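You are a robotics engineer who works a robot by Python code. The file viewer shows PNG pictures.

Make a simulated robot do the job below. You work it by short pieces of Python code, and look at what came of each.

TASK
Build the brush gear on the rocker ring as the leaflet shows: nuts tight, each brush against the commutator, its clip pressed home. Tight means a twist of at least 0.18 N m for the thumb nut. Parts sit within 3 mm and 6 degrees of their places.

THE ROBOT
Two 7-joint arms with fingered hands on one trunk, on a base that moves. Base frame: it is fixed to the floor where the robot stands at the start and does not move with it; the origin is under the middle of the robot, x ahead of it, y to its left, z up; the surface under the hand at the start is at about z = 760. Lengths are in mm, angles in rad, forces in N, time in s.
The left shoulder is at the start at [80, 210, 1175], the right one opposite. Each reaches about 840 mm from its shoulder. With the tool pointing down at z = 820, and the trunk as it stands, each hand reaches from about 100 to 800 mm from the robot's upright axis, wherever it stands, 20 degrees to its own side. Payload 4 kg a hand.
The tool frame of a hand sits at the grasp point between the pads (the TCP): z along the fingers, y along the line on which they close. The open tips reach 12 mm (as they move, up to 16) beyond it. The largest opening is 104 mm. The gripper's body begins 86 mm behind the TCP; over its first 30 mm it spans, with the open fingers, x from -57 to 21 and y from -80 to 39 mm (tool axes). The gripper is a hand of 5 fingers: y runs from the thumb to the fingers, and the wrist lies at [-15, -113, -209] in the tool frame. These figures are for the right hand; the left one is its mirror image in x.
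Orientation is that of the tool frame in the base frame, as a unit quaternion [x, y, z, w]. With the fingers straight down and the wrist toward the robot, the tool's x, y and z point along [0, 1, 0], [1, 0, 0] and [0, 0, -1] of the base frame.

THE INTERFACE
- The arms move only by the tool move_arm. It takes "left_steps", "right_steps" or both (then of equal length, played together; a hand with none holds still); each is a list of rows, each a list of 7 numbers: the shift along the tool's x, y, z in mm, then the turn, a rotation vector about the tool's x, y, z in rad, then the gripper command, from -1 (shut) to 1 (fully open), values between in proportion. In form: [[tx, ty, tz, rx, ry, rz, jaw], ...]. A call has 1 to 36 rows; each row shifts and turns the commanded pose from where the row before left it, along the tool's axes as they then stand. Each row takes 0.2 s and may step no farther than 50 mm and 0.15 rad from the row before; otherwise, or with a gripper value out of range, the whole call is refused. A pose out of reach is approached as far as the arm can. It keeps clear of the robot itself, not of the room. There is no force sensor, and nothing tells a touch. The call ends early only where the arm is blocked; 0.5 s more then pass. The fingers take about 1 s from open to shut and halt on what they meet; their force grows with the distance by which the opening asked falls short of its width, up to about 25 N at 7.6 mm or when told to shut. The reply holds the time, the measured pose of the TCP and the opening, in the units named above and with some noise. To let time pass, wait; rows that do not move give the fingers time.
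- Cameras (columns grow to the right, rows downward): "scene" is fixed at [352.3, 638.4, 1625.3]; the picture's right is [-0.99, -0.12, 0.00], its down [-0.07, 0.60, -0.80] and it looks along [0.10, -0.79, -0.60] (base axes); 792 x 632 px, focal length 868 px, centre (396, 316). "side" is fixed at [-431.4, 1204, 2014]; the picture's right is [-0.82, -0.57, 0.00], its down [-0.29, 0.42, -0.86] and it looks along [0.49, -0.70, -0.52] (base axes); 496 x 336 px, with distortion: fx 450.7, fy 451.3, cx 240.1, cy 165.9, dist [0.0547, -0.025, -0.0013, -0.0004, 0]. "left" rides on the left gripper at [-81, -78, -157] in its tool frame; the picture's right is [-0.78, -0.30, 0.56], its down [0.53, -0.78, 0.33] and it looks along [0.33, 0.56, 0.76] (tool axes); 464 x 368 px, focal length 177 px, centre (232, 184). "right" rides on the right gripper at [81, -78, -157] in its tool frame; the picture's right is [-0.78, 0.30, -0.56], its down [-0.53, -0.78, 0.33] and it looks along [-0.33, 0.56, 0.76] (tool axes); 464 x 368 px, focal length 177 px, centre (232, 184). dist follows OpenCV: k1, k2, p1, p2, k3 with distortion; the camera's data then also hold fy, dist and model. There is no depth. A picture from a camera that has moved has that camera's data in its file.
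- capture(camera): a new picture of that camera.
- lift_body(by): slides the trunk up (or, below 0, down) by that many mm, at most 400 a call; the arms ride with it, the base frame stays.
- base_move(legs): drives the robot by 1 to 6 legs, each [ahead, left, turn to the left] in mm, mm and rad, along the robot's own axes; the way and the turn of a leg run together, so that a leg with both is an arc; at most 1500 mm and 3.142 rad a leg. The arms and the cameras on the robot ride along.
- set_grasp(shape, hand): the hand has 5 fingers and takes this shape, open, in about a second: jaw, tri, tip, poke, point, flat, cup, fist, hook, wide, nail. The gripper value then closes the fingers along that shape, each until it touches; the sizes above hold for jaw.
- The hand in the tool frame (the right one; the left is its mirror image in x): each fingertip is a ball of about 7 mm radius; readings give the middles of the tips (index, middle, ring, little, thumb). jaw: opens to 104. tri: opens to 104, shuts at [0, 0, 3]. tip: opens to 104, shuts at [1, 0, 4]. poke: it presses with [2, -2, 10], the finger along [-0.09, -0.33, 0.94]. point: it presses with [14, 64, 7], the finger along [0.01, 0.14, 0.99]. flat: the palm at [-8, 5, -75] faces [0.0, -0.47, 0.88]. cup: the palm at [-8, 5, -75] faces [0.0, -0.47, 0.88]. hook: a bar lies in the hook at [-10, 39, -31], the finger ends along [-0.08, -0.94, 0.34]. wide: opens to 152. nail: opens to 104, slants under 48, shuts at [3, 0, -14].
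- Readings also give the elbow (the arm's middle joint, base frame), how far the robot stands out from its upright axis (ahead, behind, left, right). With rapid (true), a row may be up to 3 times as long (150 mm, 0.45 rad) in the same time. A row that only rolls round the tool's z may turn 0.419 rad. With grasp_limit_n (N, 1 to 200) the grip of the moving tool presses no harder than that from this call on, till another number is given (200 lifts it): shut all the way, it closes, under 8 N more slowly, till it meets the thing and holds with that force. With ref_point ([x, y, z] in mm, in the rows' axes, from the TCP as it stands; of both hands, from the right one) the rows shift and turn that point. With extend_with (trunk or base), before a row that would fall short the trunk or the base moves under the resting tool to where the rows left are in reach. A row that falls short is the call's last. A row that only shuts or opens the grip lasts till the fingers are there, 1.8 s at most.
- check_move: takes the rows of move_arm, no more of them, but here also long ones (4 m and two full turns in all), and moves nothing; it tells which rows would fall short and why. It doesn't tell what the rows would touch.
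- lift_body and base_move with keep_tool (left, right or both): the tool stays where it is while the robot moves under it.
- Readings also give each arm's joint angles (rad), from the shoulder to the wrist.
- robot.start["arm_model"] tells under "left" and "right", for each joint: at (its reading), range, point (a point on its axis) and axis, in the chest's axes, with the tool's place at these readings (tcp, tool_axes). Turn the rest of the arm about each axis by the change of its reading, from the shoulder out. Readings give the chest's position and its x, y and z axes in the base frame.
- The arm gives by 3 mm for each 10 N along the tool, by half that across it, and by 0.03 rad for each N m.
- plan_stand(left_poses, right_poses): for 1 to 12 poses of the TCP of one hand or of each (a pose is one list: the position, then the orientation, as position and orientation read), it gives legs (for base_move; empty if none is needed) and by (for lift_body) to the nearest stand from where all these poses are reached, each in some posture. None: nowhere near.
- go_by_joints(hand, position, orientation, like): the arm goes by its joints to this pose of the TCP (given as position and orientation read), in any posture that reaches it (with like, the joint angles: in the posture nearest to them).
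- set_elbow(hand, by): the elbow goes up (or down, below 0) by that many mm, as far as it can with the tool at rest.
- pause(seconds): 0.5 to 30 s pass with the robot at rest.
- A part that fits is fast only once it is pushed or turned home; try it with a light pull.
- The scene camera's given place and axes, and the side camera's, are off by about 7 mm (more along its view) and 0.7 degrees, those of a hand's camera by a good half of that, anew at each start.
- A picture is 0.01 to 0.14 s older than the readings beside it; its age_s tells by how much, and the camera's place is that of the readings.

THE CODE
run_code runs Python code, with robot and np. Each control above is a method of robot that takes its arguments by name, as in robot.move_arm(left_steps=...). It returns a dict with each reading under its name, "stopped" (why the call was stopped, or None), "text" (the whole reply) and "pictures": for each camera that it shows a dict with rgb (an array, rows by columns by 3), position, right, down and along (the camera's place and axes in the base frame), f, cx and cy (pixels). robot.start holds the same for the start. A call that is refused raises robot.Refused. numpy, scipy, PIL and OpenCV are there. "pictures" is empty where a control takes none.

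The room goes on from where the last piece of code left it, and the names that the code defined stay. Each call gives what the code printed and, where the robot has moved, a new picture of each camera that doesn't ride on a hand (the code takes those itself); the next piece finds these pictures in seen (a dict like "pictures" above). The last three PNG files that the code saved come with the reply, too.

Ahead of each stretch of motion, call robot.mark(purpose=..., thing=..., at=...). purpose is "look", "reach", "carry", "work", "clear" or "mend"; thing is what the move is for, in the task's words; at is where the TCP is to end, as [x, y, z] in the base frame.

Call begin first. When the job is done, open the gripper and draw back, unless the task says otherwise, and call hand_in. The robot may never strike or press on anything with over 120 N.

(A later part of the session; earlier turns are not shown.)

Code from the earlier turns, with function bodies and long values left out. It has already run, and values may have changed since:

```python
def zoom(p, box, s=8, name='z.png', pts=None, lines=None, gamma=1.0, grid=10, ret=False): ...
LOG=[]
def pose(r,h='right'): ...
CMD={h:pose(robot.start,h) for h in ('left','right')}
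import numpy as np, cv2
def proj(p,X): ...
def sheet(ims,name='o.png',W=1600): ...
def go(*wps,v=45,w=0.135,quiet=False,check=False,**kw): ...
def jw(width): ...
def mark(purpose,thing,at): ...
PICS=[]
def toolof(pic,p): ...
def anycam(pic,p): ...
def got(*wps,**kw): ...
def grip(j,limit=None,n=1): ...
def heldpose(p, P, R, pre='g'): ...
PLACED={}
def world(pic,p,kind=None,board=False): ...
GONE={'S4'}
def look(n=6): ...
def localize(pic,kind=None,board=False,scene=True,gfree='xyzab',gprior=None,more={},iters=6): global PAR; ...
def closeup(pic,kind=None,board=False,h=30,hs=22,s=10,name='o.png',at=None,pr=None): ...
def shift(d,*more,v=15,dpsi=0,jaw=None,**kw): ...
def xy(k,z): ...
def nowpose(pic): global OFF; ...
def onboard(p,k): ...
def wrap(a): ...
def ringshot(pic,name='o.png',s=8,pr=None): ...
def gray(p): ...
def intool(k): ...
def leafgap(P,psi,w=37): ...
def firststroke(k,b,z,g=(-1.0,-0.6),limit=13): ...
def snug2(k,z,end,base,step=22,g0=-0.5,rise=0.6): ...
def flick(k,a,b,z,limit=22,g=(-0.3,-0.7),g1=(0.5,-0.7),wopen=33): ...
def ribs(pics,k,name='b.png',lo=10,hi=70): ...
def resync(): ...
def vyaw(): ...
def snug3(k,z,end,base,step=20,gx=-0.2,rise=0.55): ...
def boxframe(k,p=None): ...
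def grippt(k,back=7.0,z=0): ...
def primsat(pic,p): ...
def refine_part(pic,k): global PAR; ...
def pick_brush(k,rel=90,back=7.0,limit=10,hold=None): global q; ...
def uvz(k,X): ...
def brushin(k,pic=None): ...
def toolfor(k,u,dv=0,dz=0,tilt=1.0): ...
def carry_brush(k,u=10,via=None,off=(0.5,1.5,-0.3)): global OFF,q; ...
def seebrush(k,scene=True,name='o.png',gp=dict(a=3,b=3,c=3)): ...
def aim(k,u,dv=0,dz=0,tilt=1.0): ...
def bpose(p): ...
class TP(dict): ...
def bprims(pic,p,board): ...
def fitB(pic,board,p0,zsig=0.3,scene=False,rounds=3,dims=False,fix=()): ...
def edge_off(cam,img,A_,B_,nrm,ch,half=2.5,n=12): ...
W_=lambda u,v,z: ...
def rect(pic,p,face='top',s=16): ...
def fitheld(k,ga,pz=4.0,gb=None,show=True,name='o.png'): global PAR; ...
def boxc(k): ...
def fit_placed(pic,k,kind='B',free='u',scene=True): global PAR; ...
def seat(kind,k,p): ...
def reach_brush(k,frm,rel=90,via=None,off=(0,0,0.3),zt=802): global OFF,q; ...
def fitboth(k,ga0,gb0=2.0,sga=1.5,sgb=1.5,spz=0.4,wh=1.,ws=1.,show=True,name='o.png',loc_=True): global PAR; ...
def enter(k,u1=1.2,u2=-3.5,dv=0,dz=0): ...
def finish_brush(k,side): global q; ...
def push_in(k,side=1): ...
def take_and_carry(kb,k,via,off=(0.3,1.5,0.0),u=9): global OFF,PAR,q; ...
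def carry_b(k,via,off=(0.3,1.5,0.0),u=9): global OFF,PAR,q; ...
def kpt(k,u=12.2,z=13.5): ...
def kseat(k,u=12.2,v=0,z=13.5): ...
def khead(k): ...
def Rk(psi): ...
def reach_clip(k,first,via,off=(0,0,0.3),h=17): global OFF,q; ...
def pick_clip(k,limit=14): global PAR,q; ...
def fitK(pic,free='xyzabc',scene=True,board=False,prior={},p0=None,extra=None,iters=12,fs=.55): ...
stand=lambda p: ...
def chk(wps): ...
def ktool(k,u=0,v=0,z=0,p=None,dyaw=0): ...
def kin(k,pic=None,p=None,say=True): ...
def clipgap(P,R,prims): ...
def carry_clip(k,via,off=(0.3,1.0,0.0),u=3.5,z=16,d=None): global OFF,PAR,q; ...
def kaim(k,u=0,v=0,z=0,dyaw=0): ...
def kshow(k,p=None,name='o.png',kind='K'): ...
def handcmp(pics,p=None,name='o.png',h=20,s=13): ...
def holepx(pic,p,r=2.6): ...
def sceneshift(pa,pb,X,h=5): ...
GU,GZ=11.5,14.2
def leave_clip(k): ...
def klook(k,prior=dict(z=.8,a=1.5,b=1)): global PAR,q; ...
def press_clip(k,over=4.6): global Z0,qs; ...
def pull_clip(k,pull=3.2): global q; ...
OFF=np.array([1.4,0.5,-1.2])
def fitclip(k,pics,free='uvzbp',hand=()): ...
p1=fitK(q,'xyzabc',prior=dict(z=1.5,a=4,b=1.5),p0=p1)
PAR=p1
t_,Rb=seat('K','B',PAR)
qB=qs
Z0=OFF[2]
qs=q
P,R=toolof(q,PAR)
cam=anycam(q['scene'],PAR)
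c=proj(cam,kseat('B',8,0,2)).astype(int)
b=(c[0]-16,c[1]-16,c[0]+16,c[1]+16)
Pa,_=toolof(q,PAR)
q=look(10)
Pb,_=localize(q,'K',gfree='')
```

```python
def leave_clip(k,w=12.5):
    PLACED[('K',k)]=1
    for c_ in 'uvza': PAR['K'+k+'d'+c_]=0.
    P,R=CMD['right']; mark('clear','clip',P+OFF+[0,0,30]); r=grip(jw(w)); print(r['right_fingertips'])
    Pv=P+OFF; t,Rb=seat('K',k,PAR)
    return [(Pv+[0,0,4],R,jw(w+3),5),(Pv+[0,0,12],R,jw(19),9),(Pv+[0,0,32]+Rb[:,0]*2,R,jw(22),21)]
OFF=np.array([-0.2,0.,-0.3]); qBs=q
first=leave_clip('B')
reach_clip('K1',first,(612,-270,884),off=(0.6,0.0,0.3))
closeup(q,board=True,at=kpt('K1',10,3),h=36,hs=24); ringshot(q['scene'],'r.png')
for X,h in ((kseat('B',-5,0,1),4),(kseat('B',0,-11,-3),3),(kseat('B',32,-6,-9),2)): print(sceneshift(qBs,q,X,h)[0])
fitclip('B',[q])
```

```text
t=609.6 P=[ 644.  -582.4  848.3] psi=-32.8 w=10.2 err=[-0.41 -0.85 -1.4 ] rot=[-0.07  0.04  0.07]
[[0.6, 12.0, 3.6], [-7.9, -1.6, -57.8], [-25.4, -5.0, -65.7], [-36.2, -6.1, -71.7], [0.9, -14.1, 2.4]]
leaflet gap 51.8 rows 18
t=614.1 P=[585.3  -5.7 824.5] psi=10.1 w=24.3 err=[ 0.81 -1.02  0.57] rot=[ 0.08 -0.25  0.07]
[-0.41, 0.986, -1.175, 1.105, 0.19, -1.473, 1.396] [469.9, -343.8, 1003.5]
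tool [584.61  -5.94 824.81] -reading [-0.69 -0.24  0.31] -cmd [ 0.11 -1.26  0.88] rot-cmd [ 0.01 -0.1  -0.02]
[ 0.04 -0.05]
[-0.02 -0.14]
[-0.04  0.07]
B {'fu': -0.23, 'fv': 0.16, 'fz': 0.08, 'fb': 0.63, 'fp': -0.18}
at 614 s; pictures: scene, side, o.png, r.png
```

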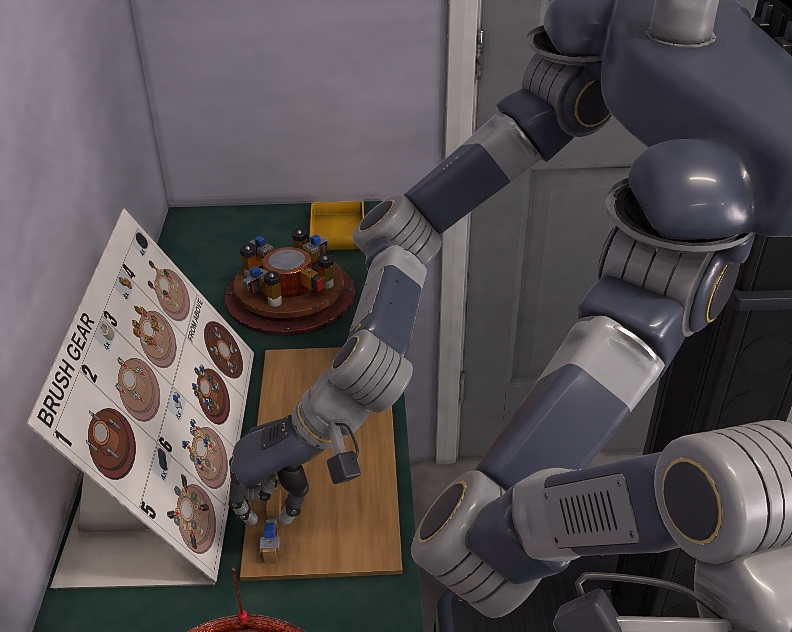

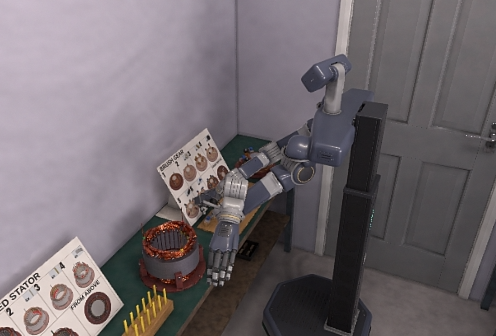

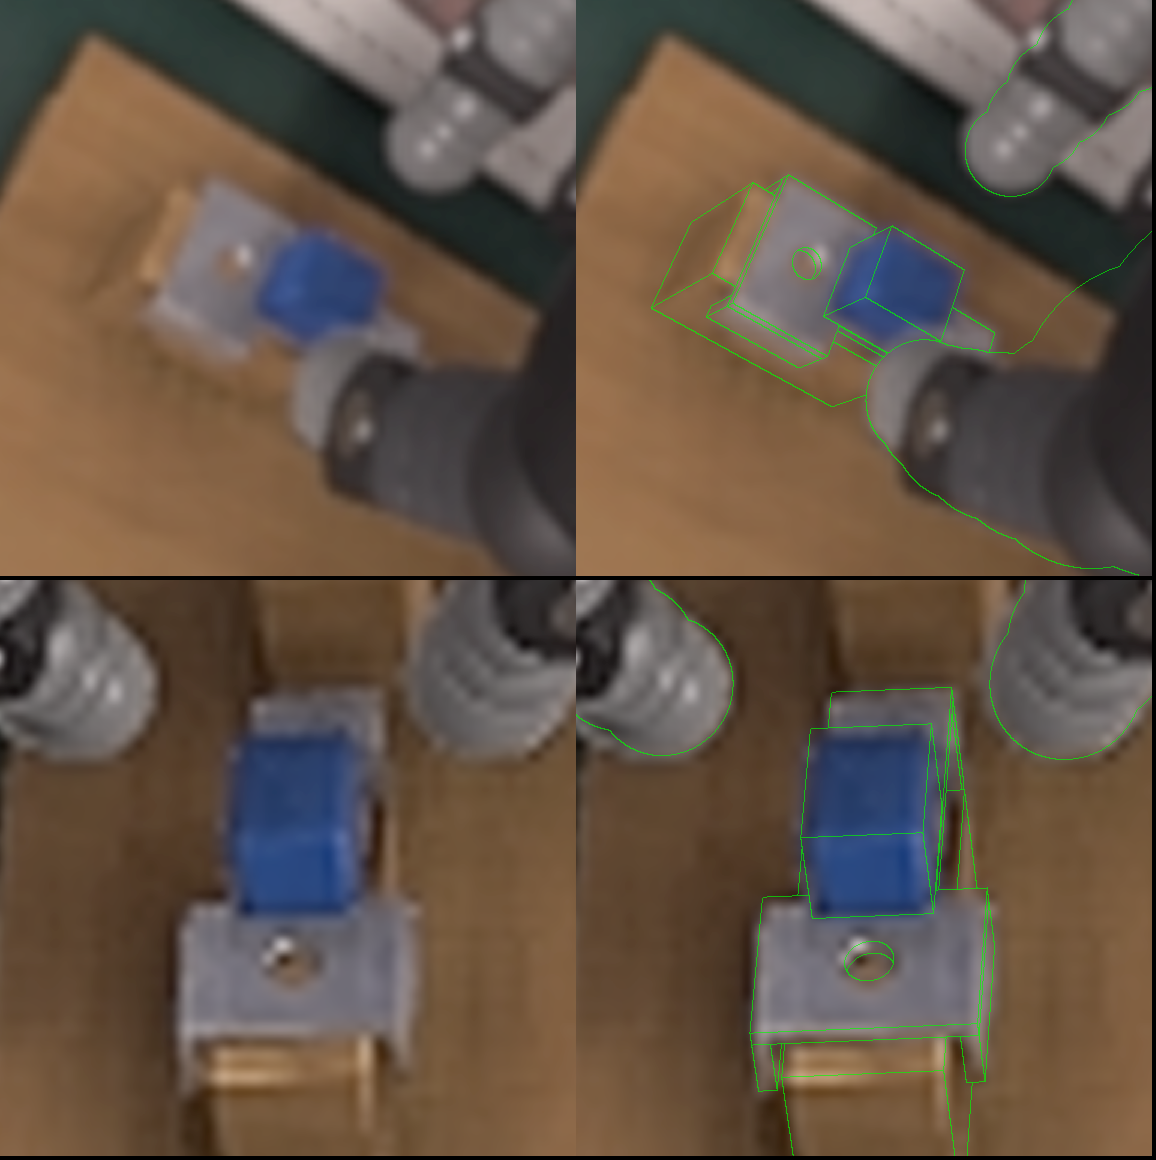

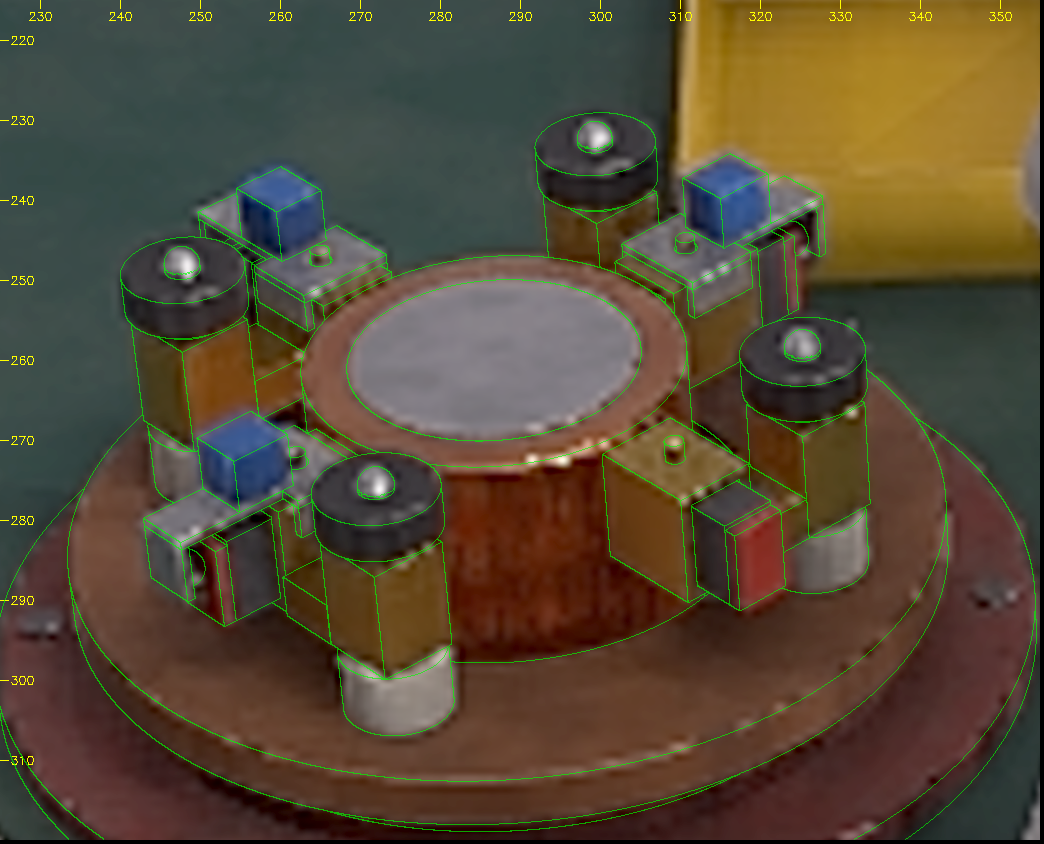

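```python
k='K1'; GZ=14.6
P,R=nowpose(q); dvr=P-pose(q['reading'])[0]; psi=wrap(PAR[k+'_a']+90)
Rn=Rk(psi); Rc=Rn@R.T@CMD['right'][1]; T=kpt(k,GU,GZ)-Rn@[0.4,-0.3,0]
got((T+[0,0,8],Rc,jw(22),8),(T,Rc,jw(20),6))
r=grip(-1,14); print(r['right_fingertips']); GONE.add(k)
q=look(10)
for c_,v_ in zip('xyz',(pose(q['reading'])[0]+dvr)-q['T0'][0]): PAR[q['name']+c_]=v_
P,R=toolof(q,PAR); t=R.T@(xy(k,PAR['zbd']+PAR['k_z'])-P); PAR.update(gx=t[0],gy=t[1],gz=t[2],ga=0.,gb=3.,gc=-89.); print('tool',P,'expected',t)
stand=lambda p:onboard(p,'K1')[-1:]
p2=fitK(q,'xyc',board=True,extra=stand,scene=False); p1=fitK(q,board=True,extra=stand,p0=p2)
closeup(q,at=heldpose(p1,P,R)[0]+[1,-6,3],h=30,hs=24,pr=world(q,p1,'K',True)+stand(p1))
```

```text
t=615.2 P=[585.   -4.3 806. ] psi=10.1 w=23.2 err=[-0.35 -0.53 -0.77] rot=[ 0.09 -0.35  0.05]
t=616.7 P=[585.2  -4.5 806.2] psi=10.1 w=9.9 err=[-0.15 -0.73 -0.57] rot=[ 0.09 -0.35  0.05]
[[1.3, 10.8, 3.7], [-8.6, -3.4, -52.1], [-24.5, -6.5, -60.6], [-36.9, -7.5, -66.4], [0.7, -10.4, 2.1]]
tool [584.51  -4.74 806.51] expected [11.46 -0.15 13.49]
g [12.16 -1.36 13.49] [  0.     3.   -90.01] world [581.79   7.12 792.97] roll/pitch(nose up) [ 0.14 -0.01] head -80.0 {'gx': 0.07, 'gy': 0.09, 'gc': 0.53}
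g [11.82 -0.53 14.17] [  0.87   2.62 -89.24] world [582.7    6.94 792.33] roll/pitch(nose up) [0.53 0.86] head -79.2 {'gx': 0.06, 'gy': 0.05, 'gz': 0.08, 'ga': 0.34, 'gb': 0.31, 'gc': 0.27}
at 617 s; pictures: scene, side, o.png
```

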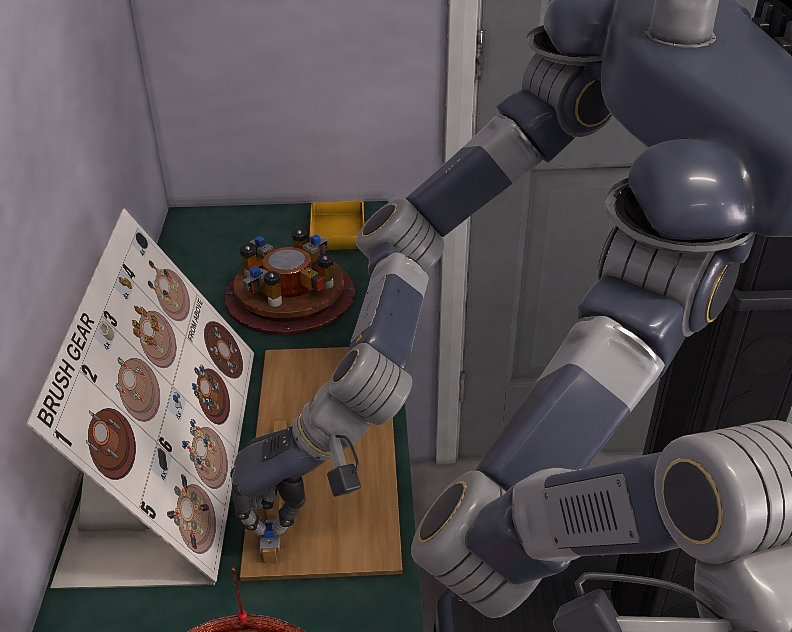

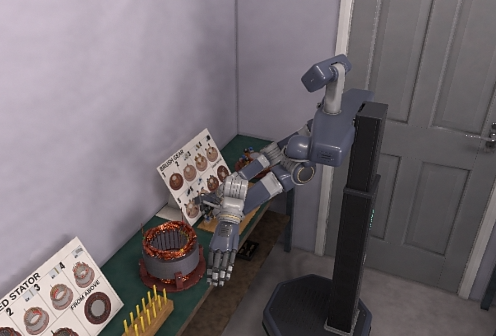

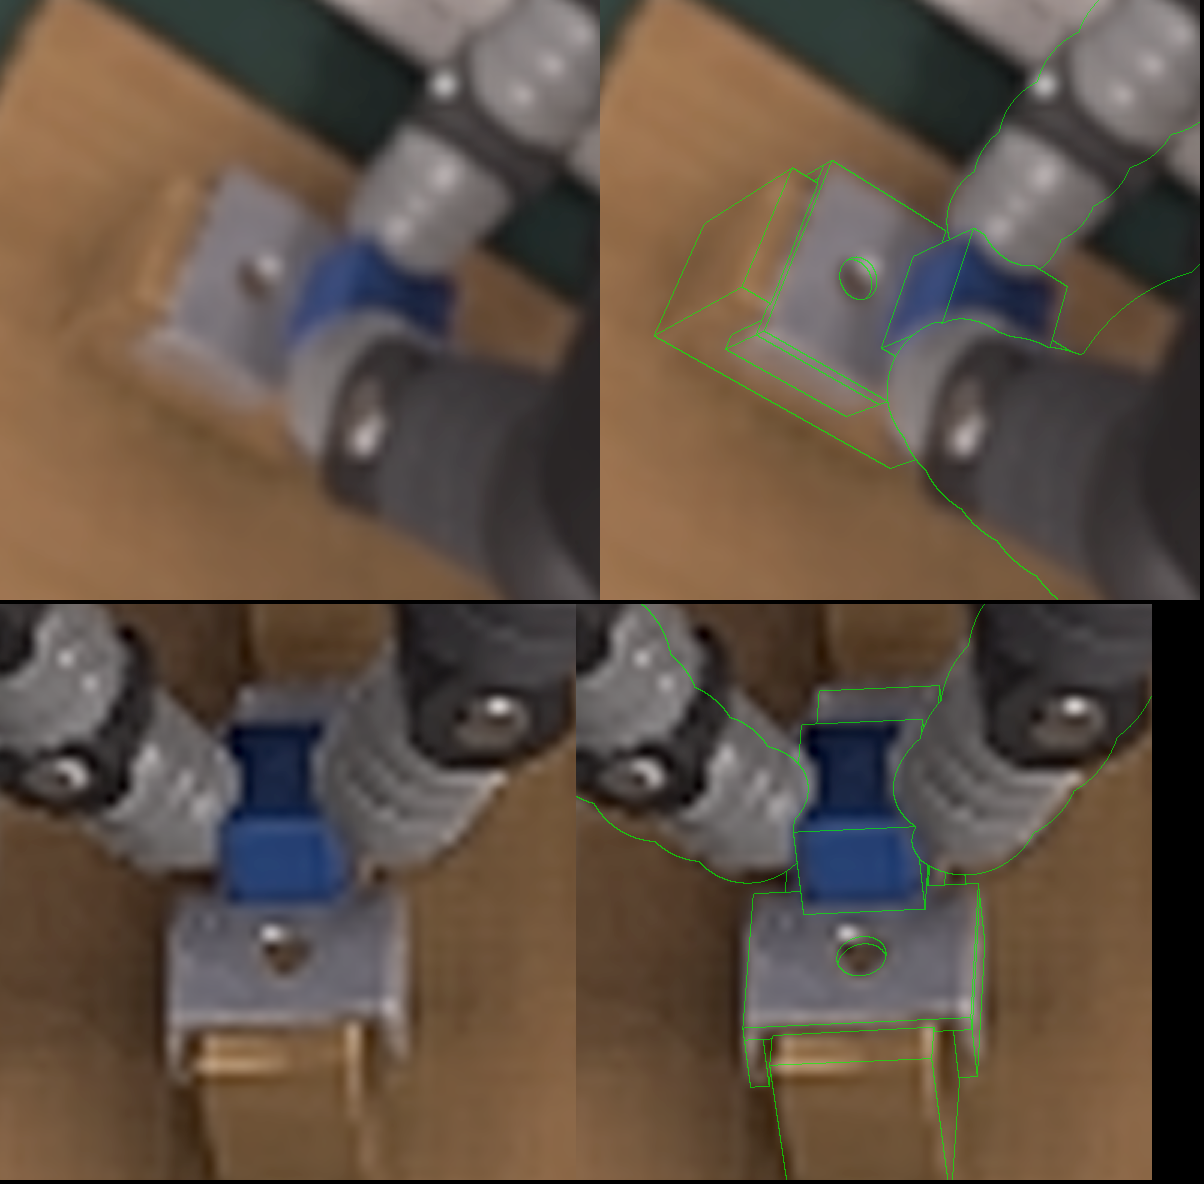

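```python
PAR.update(gx=11.8,gy=-0.5,gz=13.5,ga=2.0,gb=2.8,gc=-91.)
carry_clip('C',(595,-270,885),off=(0.3,1.5,-0.4),u=3.3,z=11.5)
localize(q,'K',gfree=''); kin('C'); p2=fitK(q,'xyc',scene=False); kin('C',p=p2); p1=fitK(q,'xyzabc',prior=dict(z=.8,a=1.5,b=1),p0=p2); kin('C',p=p1); kshow('C',p1)
```

```text
23 clip gap [ 54.  62.  67.  71.  75.  79.  84.  89.  94.  99. 105. 106. 108. 110.  96.  76.  60.  50.  41.  29.  16.   8.   4.] leaflet 51.4
t=621.9 P=[ 626.1 -491.6  859.8] psi=-125.9 w=10.0 err=[ 1.09 -1.33  0.45] rot=[ 0.05  0.21 -0.18]
[[1.3, 10.8, 3.7], [-7.3, -2.4, -58.5], [-25.8, -4.4, -65.7], [-37.2, -5.7, -70.8], [1.0, -10.6, 1.9]] [0.522, 1.705, -2.208, 1.295, 1.852, -1.702, 2.997] 10.0
tool [ 625.12 -489.87  859.7 ] -reading [-0.98  1.73 -0.1 ] -cmd [0.11 0.4  0.35] rot-cmd [ 0.2   0.27 -0.14]
held in tool [11.8 -0.5 13.5] [  2.    2.8 -91. ] world [ 634.12 -496.61  845.72] up [ 0.27 -0.2 ] u-heading 143.0
hole [ 2.87  1.02 12.18] roll(+v up), nose-up, yaw [ 0.   -0.33 -0.14] ball [32.22  0.95  2.85]
g [12.58 -1.2  13.5 ] [  2.     2.8  -91.06] world [ 635.16 -496.5   845.66] roll/pitch(nose up) [ 0.   -0.33] head 143.0 {'gx': 0.07, 'gy': 0.07, 'gc': 0.46}
hole [ 2.11  0.31 12.12] roll(+v up), nose-up, yaw [ 0.   -0.33 -0.19] ball [31.46  0.21  2.79]
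g [12.61 -1.08 13.64] [  1.64   3.07 -89.24] world [ 635.11 -496.61  845.52] roll/pitch(nose up) [-0.28 -0.69] head 144.8 {'gx': 0.07, 'gy': 0.07, 'gz': 0.11, 'ga': 0.33, 'gb': 0.29, 'gc': 0.26}
hole [ 2.08  0.43 11.98] roll(+v up), nose-up, yaw [-0.28 -0.69  1.61] ball [31.48  1.22  2.84]
at 622 s; pictures: scene, side, o.png
```

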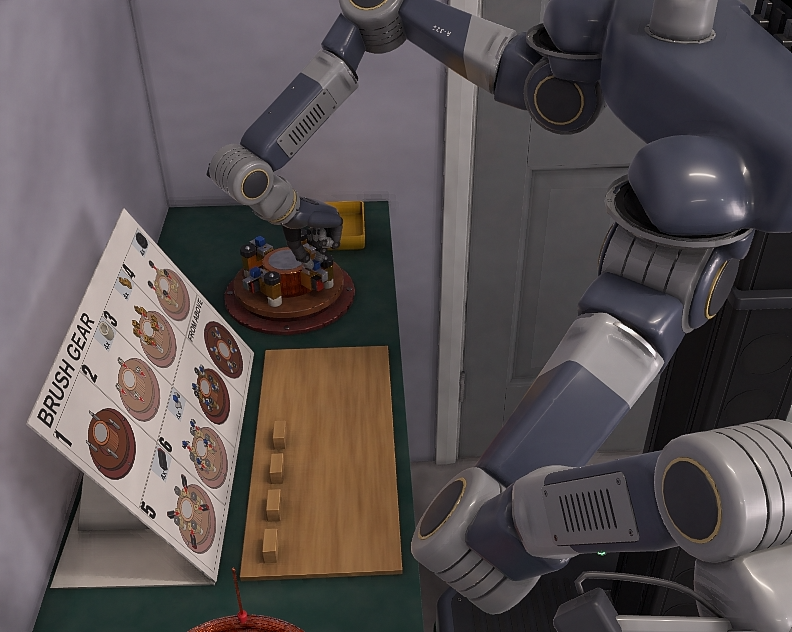

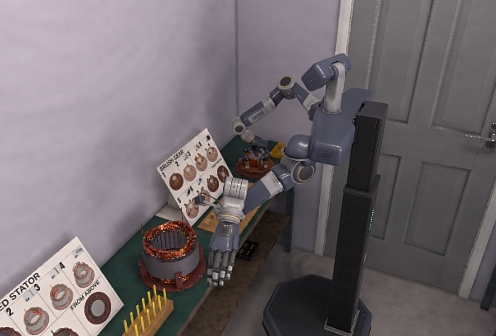

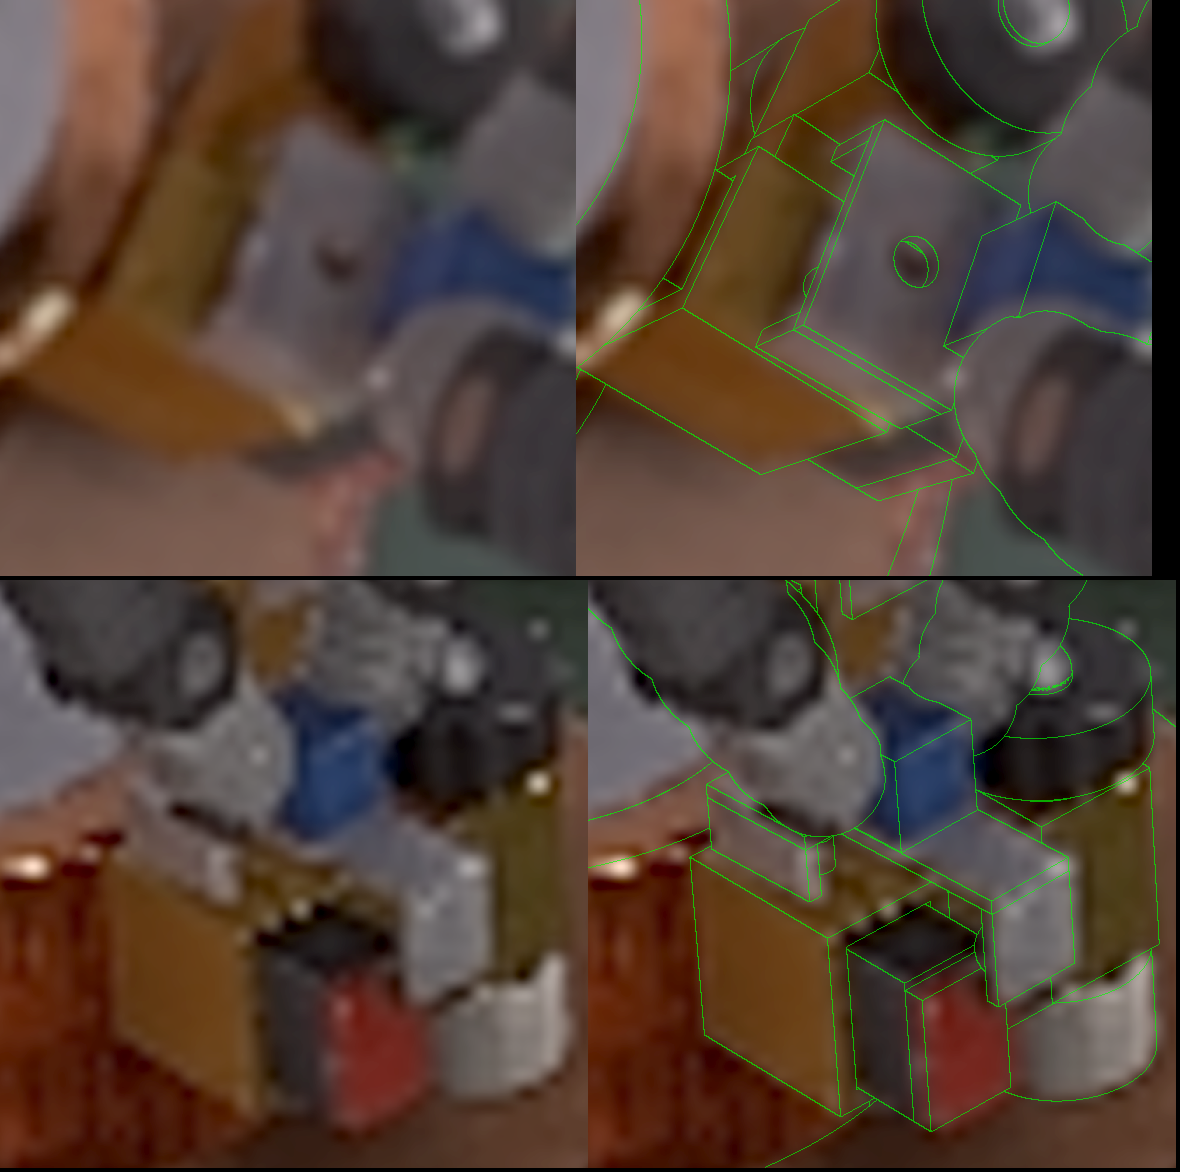

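```python
PAR=p1
Pa,Rn=kaim('C',1.9,0.0,8.3,dyaw=0.5); Pm,_=kaim('C',1.1,0.0,6.1,dyaw=0.5); go((Pa,Rn,None,3.7),(Pm,Rn,None,2.3),w=0.05,check=True)
print(LOG[-1]['right_joint angles']); klook('C')
```

```text
t=623.7 P=[ 627.9 -491.3  852.2] psi=-126.9 w=9.9 err=[ 1.81 -1.15 -1.13] rot=[-0.03 -0.03 -0.02]
[0.504, 1.693, -2.231, 1.271, 1.859, -1.688, 3.012]
[[1.3, 10.8, 3.7], [1.0, -10.6, 1.9]]
tool [ 627.27 -489.39  851.87] -reading [-0.63  1.91 -0.33] -cmd [ 1.18  0.76 -1.45] rot-cmd [ 0.17  0.07 -0.01]
held in tool [12.61 -1.08 13.64] [  1.64   3.07 -89.24] world [ 637.28 -496.47  837.88] up [-0.19  0.04] u-heading 143.8
hole [ 0.42 -0.98  4.34] roll(+v up), nose-up, yaw [-0.08  0.18  0.62] ball [29.69 -0.68 -5.25]
g [12.6  -0.49 13.64] [  1.64   3.07 -89.44] world [ 636.91 -496.94  837.91] roll/pitch(nose up) [-0.08  0.17] head 143.6 {'gx': 0.08, 'gy': 0.09, 'gc': 0.53}
hole [ 0.44 -0.39  4.37] roll(+v up), nose-up, yaw [-0.08  0.17  0.42] ball [29.71 -0.19 -5.22]
g [12.74 -0.56 13.31] [  1.32   3.1  -89.95] world [ 637.09 -496.96  838.24] roll/pitch(nose up) [-0.12 -0.14] head 143.1 {'gx': 0.07, 'gy': 0.09, 'gz': 0.12, 'ga': 0.31, 'gb': 0.29, 'gc': 0.26}
hole [ 0.29 -0.47  4.7 ] roll(+v up), nose-up, yaw [-0.12 -0.14 -0.1 ] ball [29.61 -0.54 -4.73]
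at 624 s; pictures: scene, side, o.png
```

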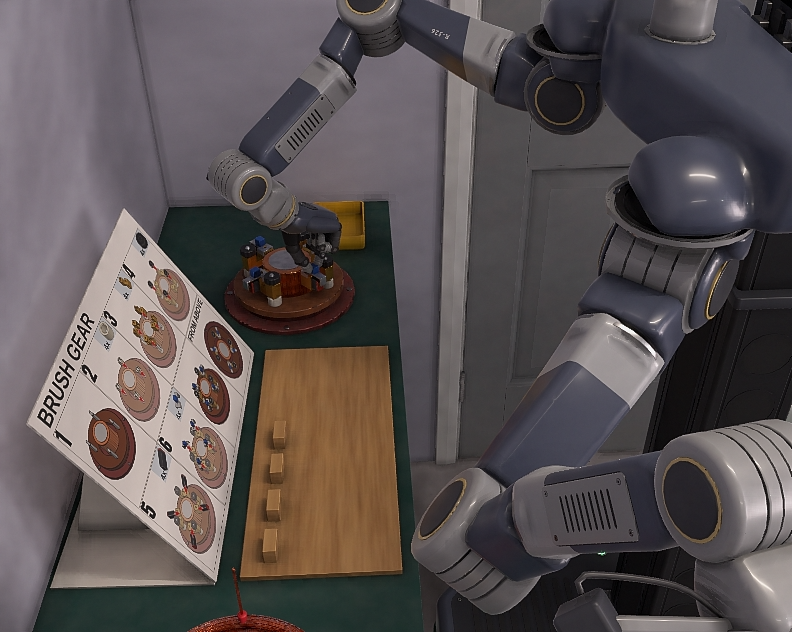

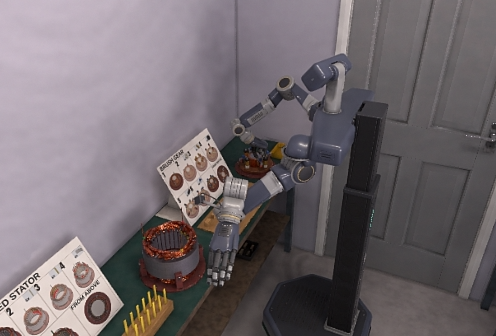

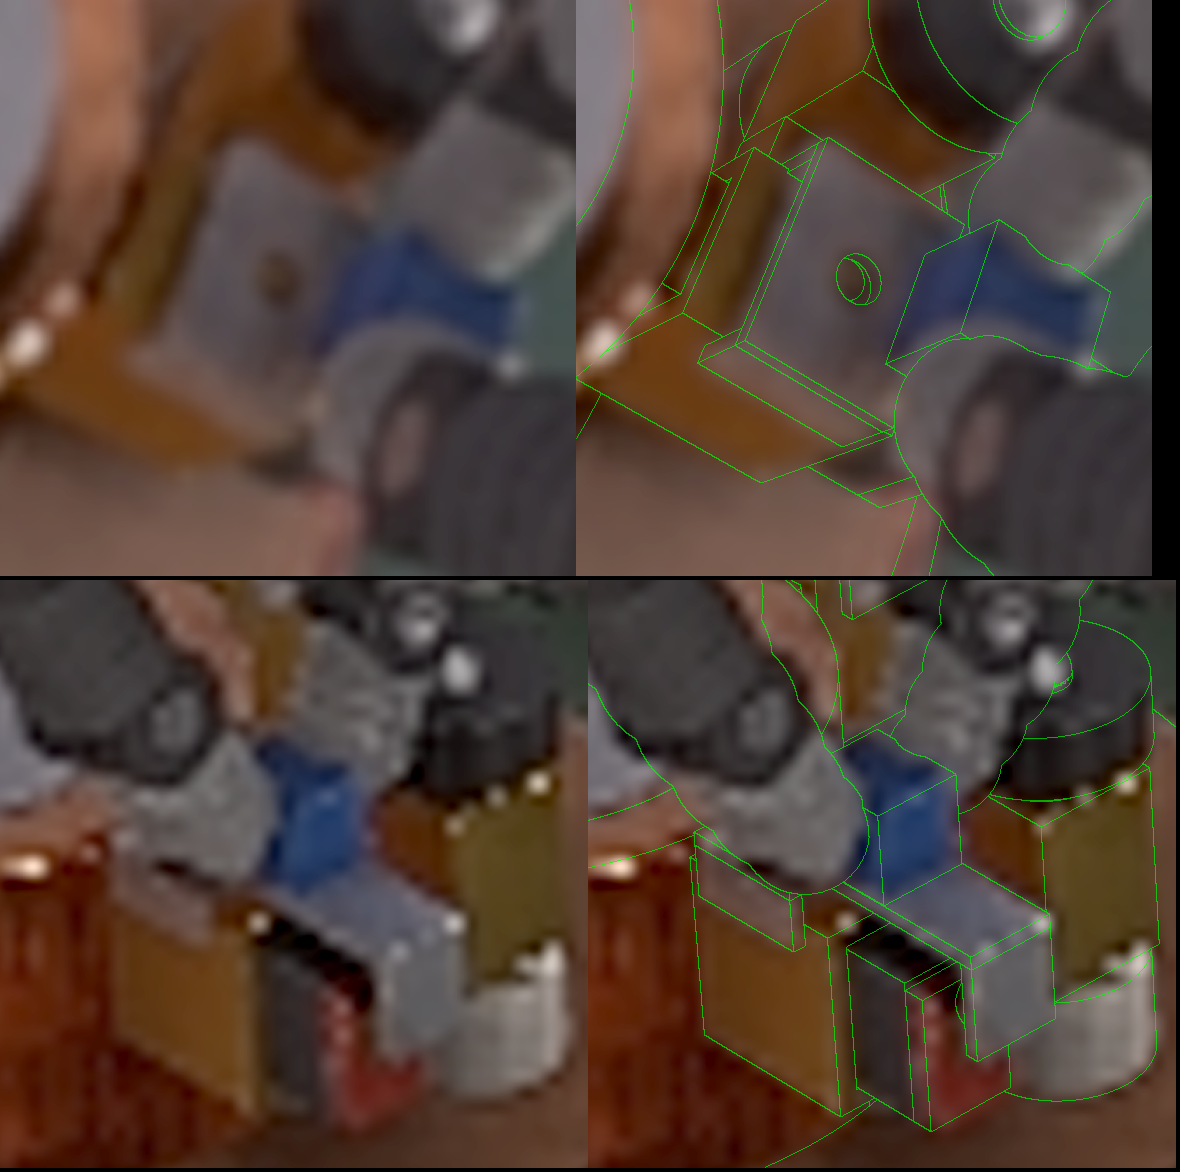

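```python
t_,Rb=seat('K','C',PAR); mark('work','clip',ktool('C')[0]); shift(Rb[:,1]*0.5-Rb[:,0]*0.1+[0,0,-0.6],[0,0,-2.2],v=1.5,check=True)
klook('C')
```

```text
t=624.4 P=[ 627.4 -489.6  850.3] psi=-126.9 w=9.9 err=[ 1.53  1.01 -0.23] rot=[ 0.12  0.05 -0.03]
[[1.3, 10.8, 3.7], [1.0, -10.6, 1.9]]
tool [ 626.87 -489.2   849.77] -reading [-0.53  0.4  -0.53] -cmd [ 1.01  1.41 -0.76] rot-cmd [0.25 0.11 0.  ]
held in tool [12.74 -0.56 13.31] [  1.32   3.1  -89.95] world [ 636.68 -496.75  836.11] up [ 0.08 -0.26] u-heading 143.1
hole [ 0.73 -0.4   2.57] roll(+v up), nose-up, yaw [-0.16 -0.22 -0.08] ball [30.07 -0.47 -6.81]
g [12.78 -0.42 13.31] [  1.32   3.1  -91.06] world [ 636.63 -496.89  836.12] roll/pitch(nose up) [-0.15 -0.22] head 142.0 {'gx': 0.09, 'gy': 0.09, 'gc': 0.56}
hole [ 0.69 -0.26  2.58] roll(+v up), nose-up, yaw [-0.15 -0.22 -1.18] ball [30.02 -0.89 -6.81]
g [12.79 -0.52 13.43] [  1.45   3.04 -91.08] world [ 636.69 -496.81  835.99] roll/pitch(nose up) [-0.09 -0.09] head 142.0 {'gx': 0.08, 'gy': 0.09, 'gz': 0.12, 'ga': 0.31, 'gb': 0.29, 'gc': 0.29}
hole [ 0.69 -0.35  2.45] roll(+v up), nose-up, yaw [-0.09 -0.09 -1.21] ball [29.99 -0.99 -7.  ]
at 624 s; pictures: scene, side, o.png
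```

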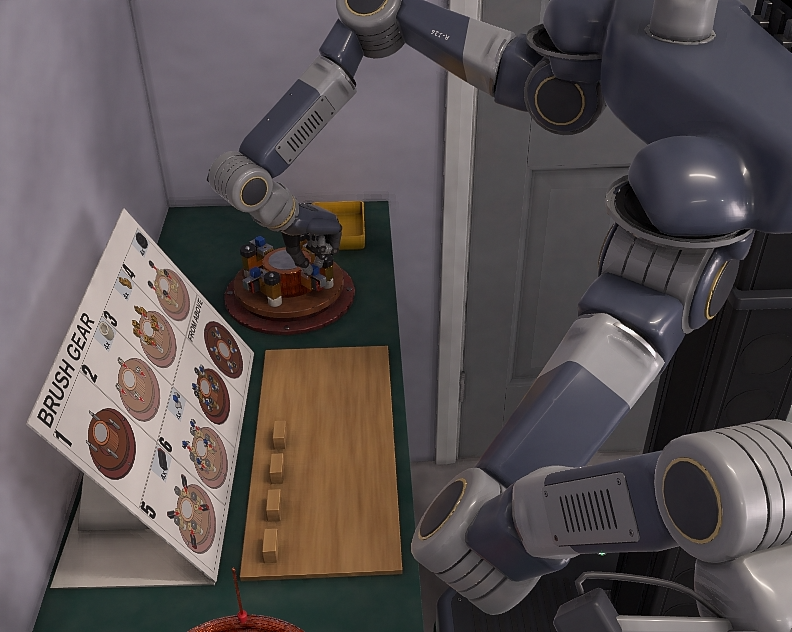

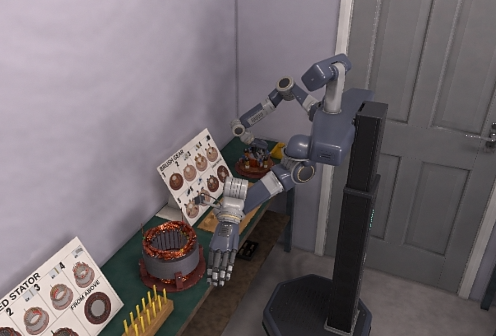

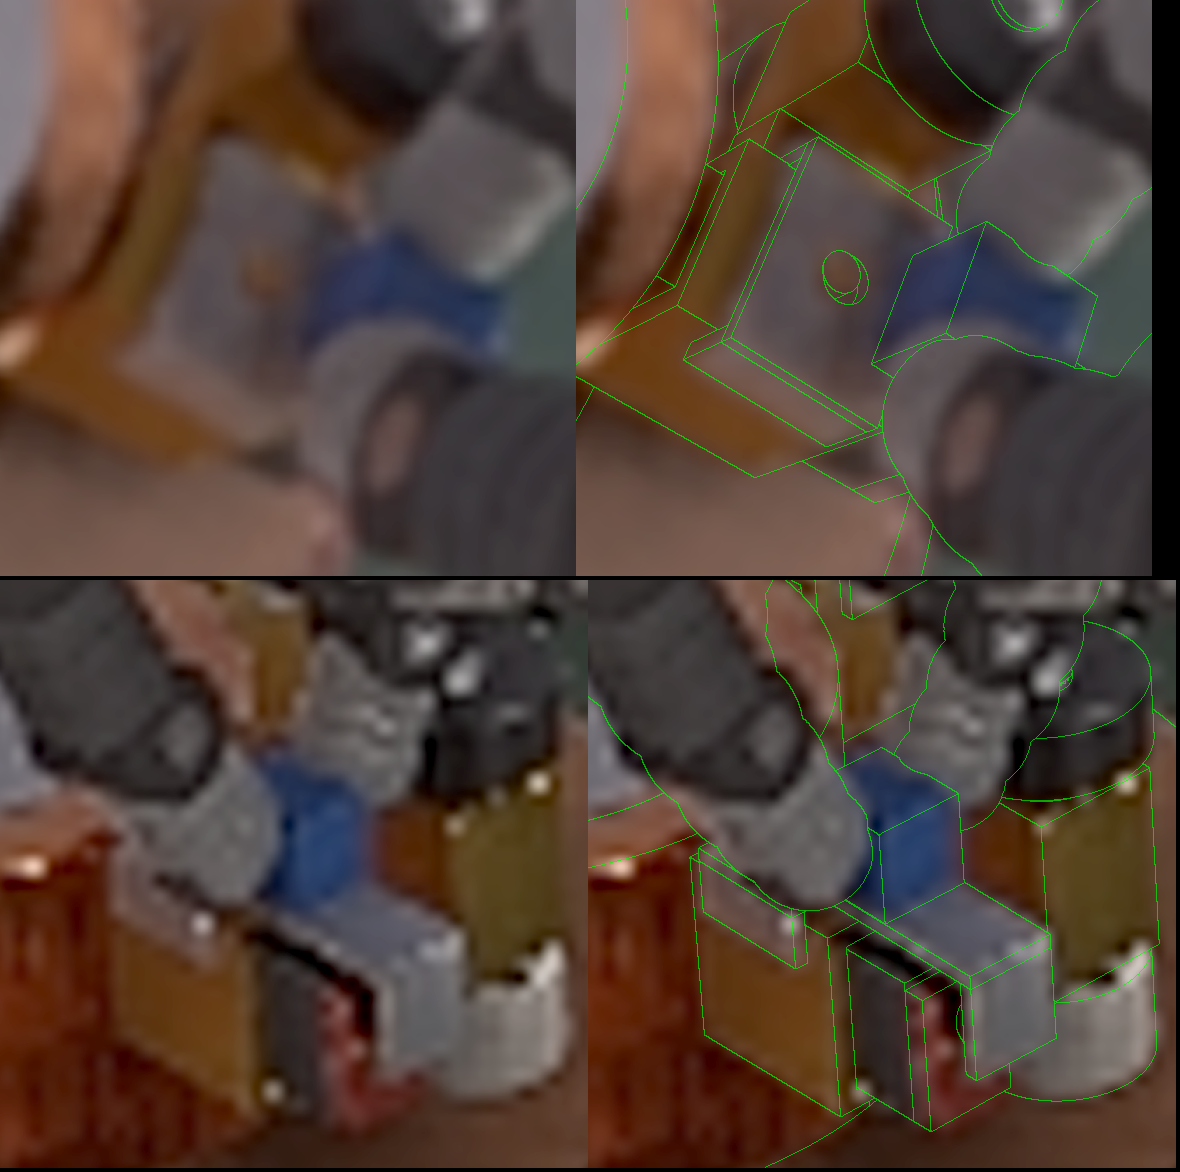

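```python
press_clip('C',5.0)
```

```text
t=625.4 P=[ 627.7 -492.   845.5] psi=-127.1 w=10.8 err=[ 1.66 -0.81  2.43] rot=[-0.03 -0.03 -0.13]
[[1.1, 11.2, 3.2], [0.3, -9.3, 1.9]]
tool [ 627.41 -489.59  846.4 ] -reading [-0.29  2.41  0.9 ] -cmd [1.37 1.6  3.33] rot-cmd [-0.01 -0.02 -0.05]
held in tool [12.79 -0.52 13.43] [  1.45   3.04 -91.08] world [ 637.26 -497.27  832.69] up [-0.12  0.13] u-heading 141.9
hole [-0.04 -0.33 -0.85] roll(+v up), nose-up, yaw [ 0.03  0.18 -1.26] ball [ 29.23  -0.97 -10.44]
g [12.54 -0.25 13.43] [  1.45   3.04 -90.02] world [ 636.9  -497.33  832.71] roll/pitch(nose up) [0.03 0.17] head 143.0 {'gx': 0.13, 'gy': 0.12, 'gc': 0.8}
hole [ 0.21 -0.06 -0.83] roll(+v up), nose-up, yaw [ 0.03  0.17 -0.19] ball [ 29.48  -0.16 -10.42]
g [12.92 -0.16 13.11] [  1.14   3.12 -89.3 ] world [ 637.17 -497.62  833.02] roll/pitch(nose up) [-0.06 -0.13] head 143.7 {'gx': 0.11, 'gy': 0.11, 'gz': 0.14, 'ga': 0.36, 'gb': 0.3, 'gc': 0.32}
hole [-0.18  0.01 -0.52] roll(+v up), nose-up, yaw [-0.06 -0.13  0.52] ball [29.14  0.26 -9.96]
press about 14 N
at 626 s; pictures: scene, side, o.png
```

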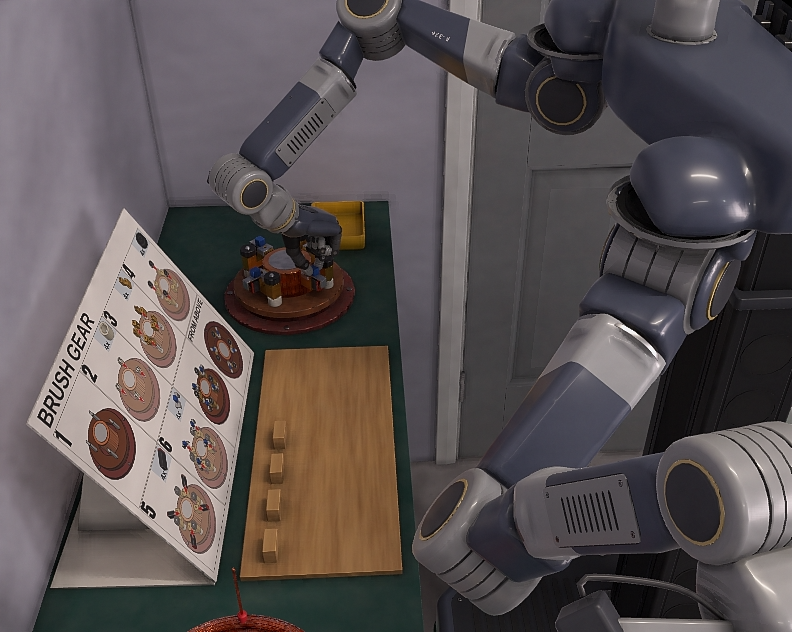

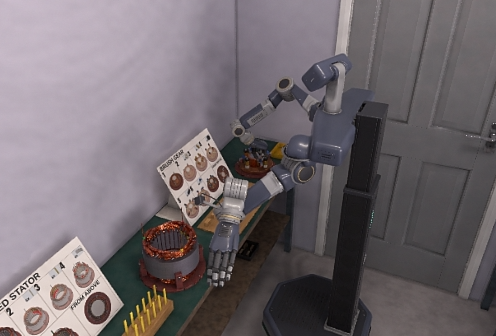

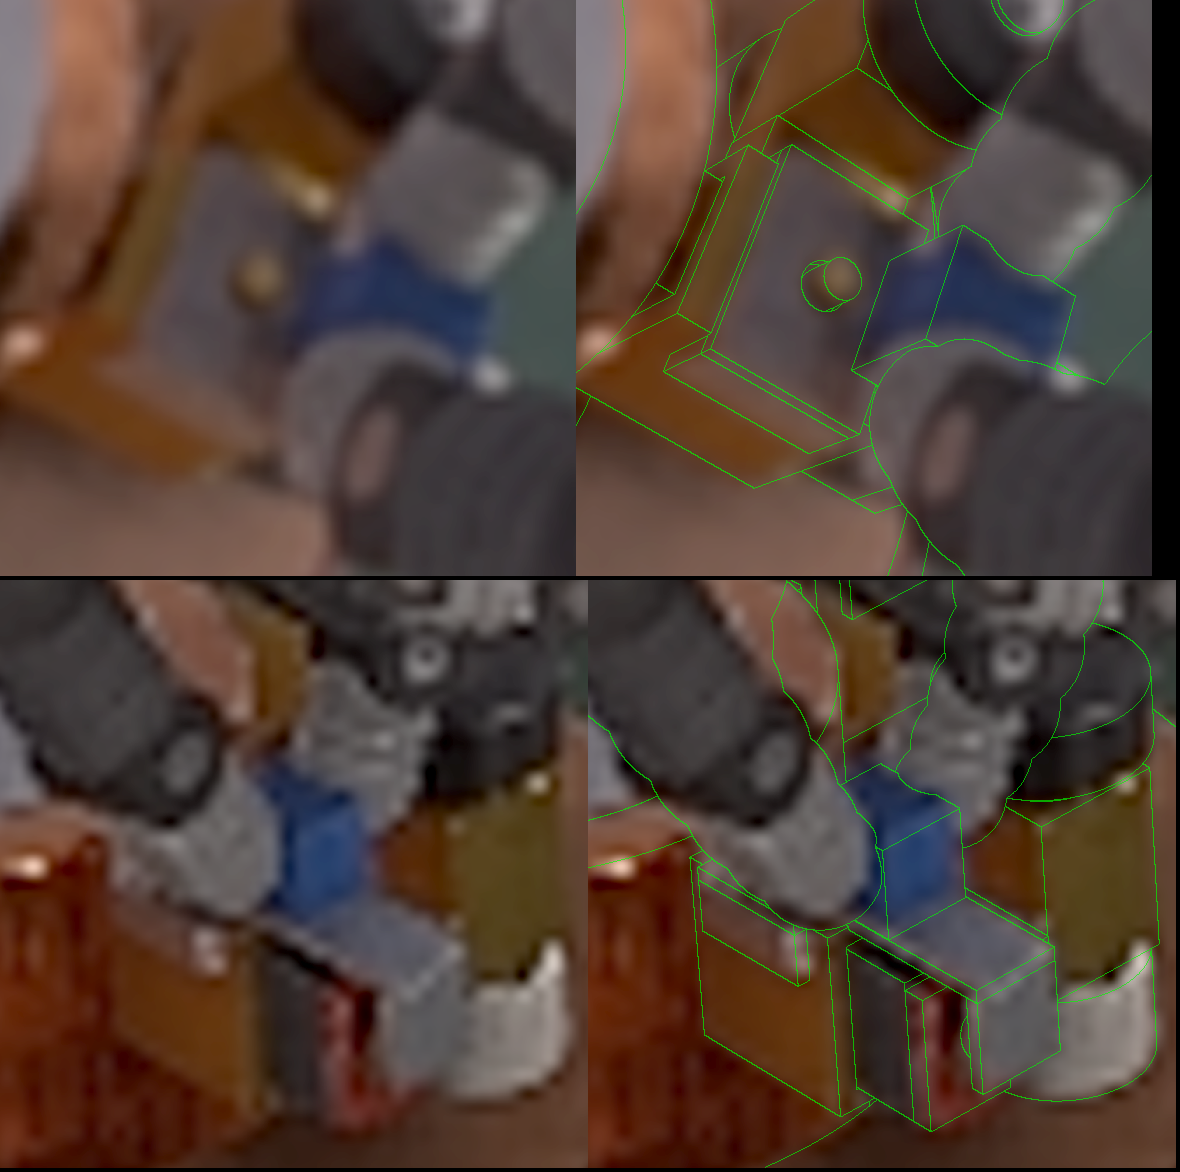

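```python
pull_clip('C',3.0)
```

```text
t=626.4 P=[ 627.1 -490.5  848.9] psi=-127.0 w=10.7 err=[ 1.06  0.69 -1.26] rot=[ 0.01  0.08 -0.13]
[[1.1, 11.2, 3.2], [0.3, -9.3, 1.9]]
tool [ 626.89 -489.31  847.76] -reading [-0.21  1.19 -1.14] -cmd [ 0.84  1.88 -2.4 ] rot-cmd [ 0.19  0.08 -0.03]
held in tool [12.92 -0.16 13.11] [  1.14   3.12 -89.3 ] world [ 636.62 -497.3   834.33] up [ 0.18 -0.32] u-heading 143.7
hand rose 1.36, pull about 5.5 N
(array([-0.,  0.]), array([-0.04, -0.51]))
(array([ 0.06, -0.07]), array([-0.03, -0.51]))
(array([ 0.01, -0.01]), array([-0.04, -0.52]))
g [13.   -0.84 13.1 ] [  0.92   3.41 -88.91] world [ 637.09 -496.8   834.3 ] roll/pitch(nose up) [-0.44 -0.55] head 144.1 {'gx': 0.1, 'gy': 0.09, 'gz': 0.14, 'ga': 0.36, 'gb': 0.38, 'gc': 0.33}
hole [ 0.37 -0.6   0.76] roll(+v up), nose-up, yaw [-0.44 -0.55  0.92] ball [29.76 -0.2  -8.45]
at 626 s; pictures: scene, side, o.png
```

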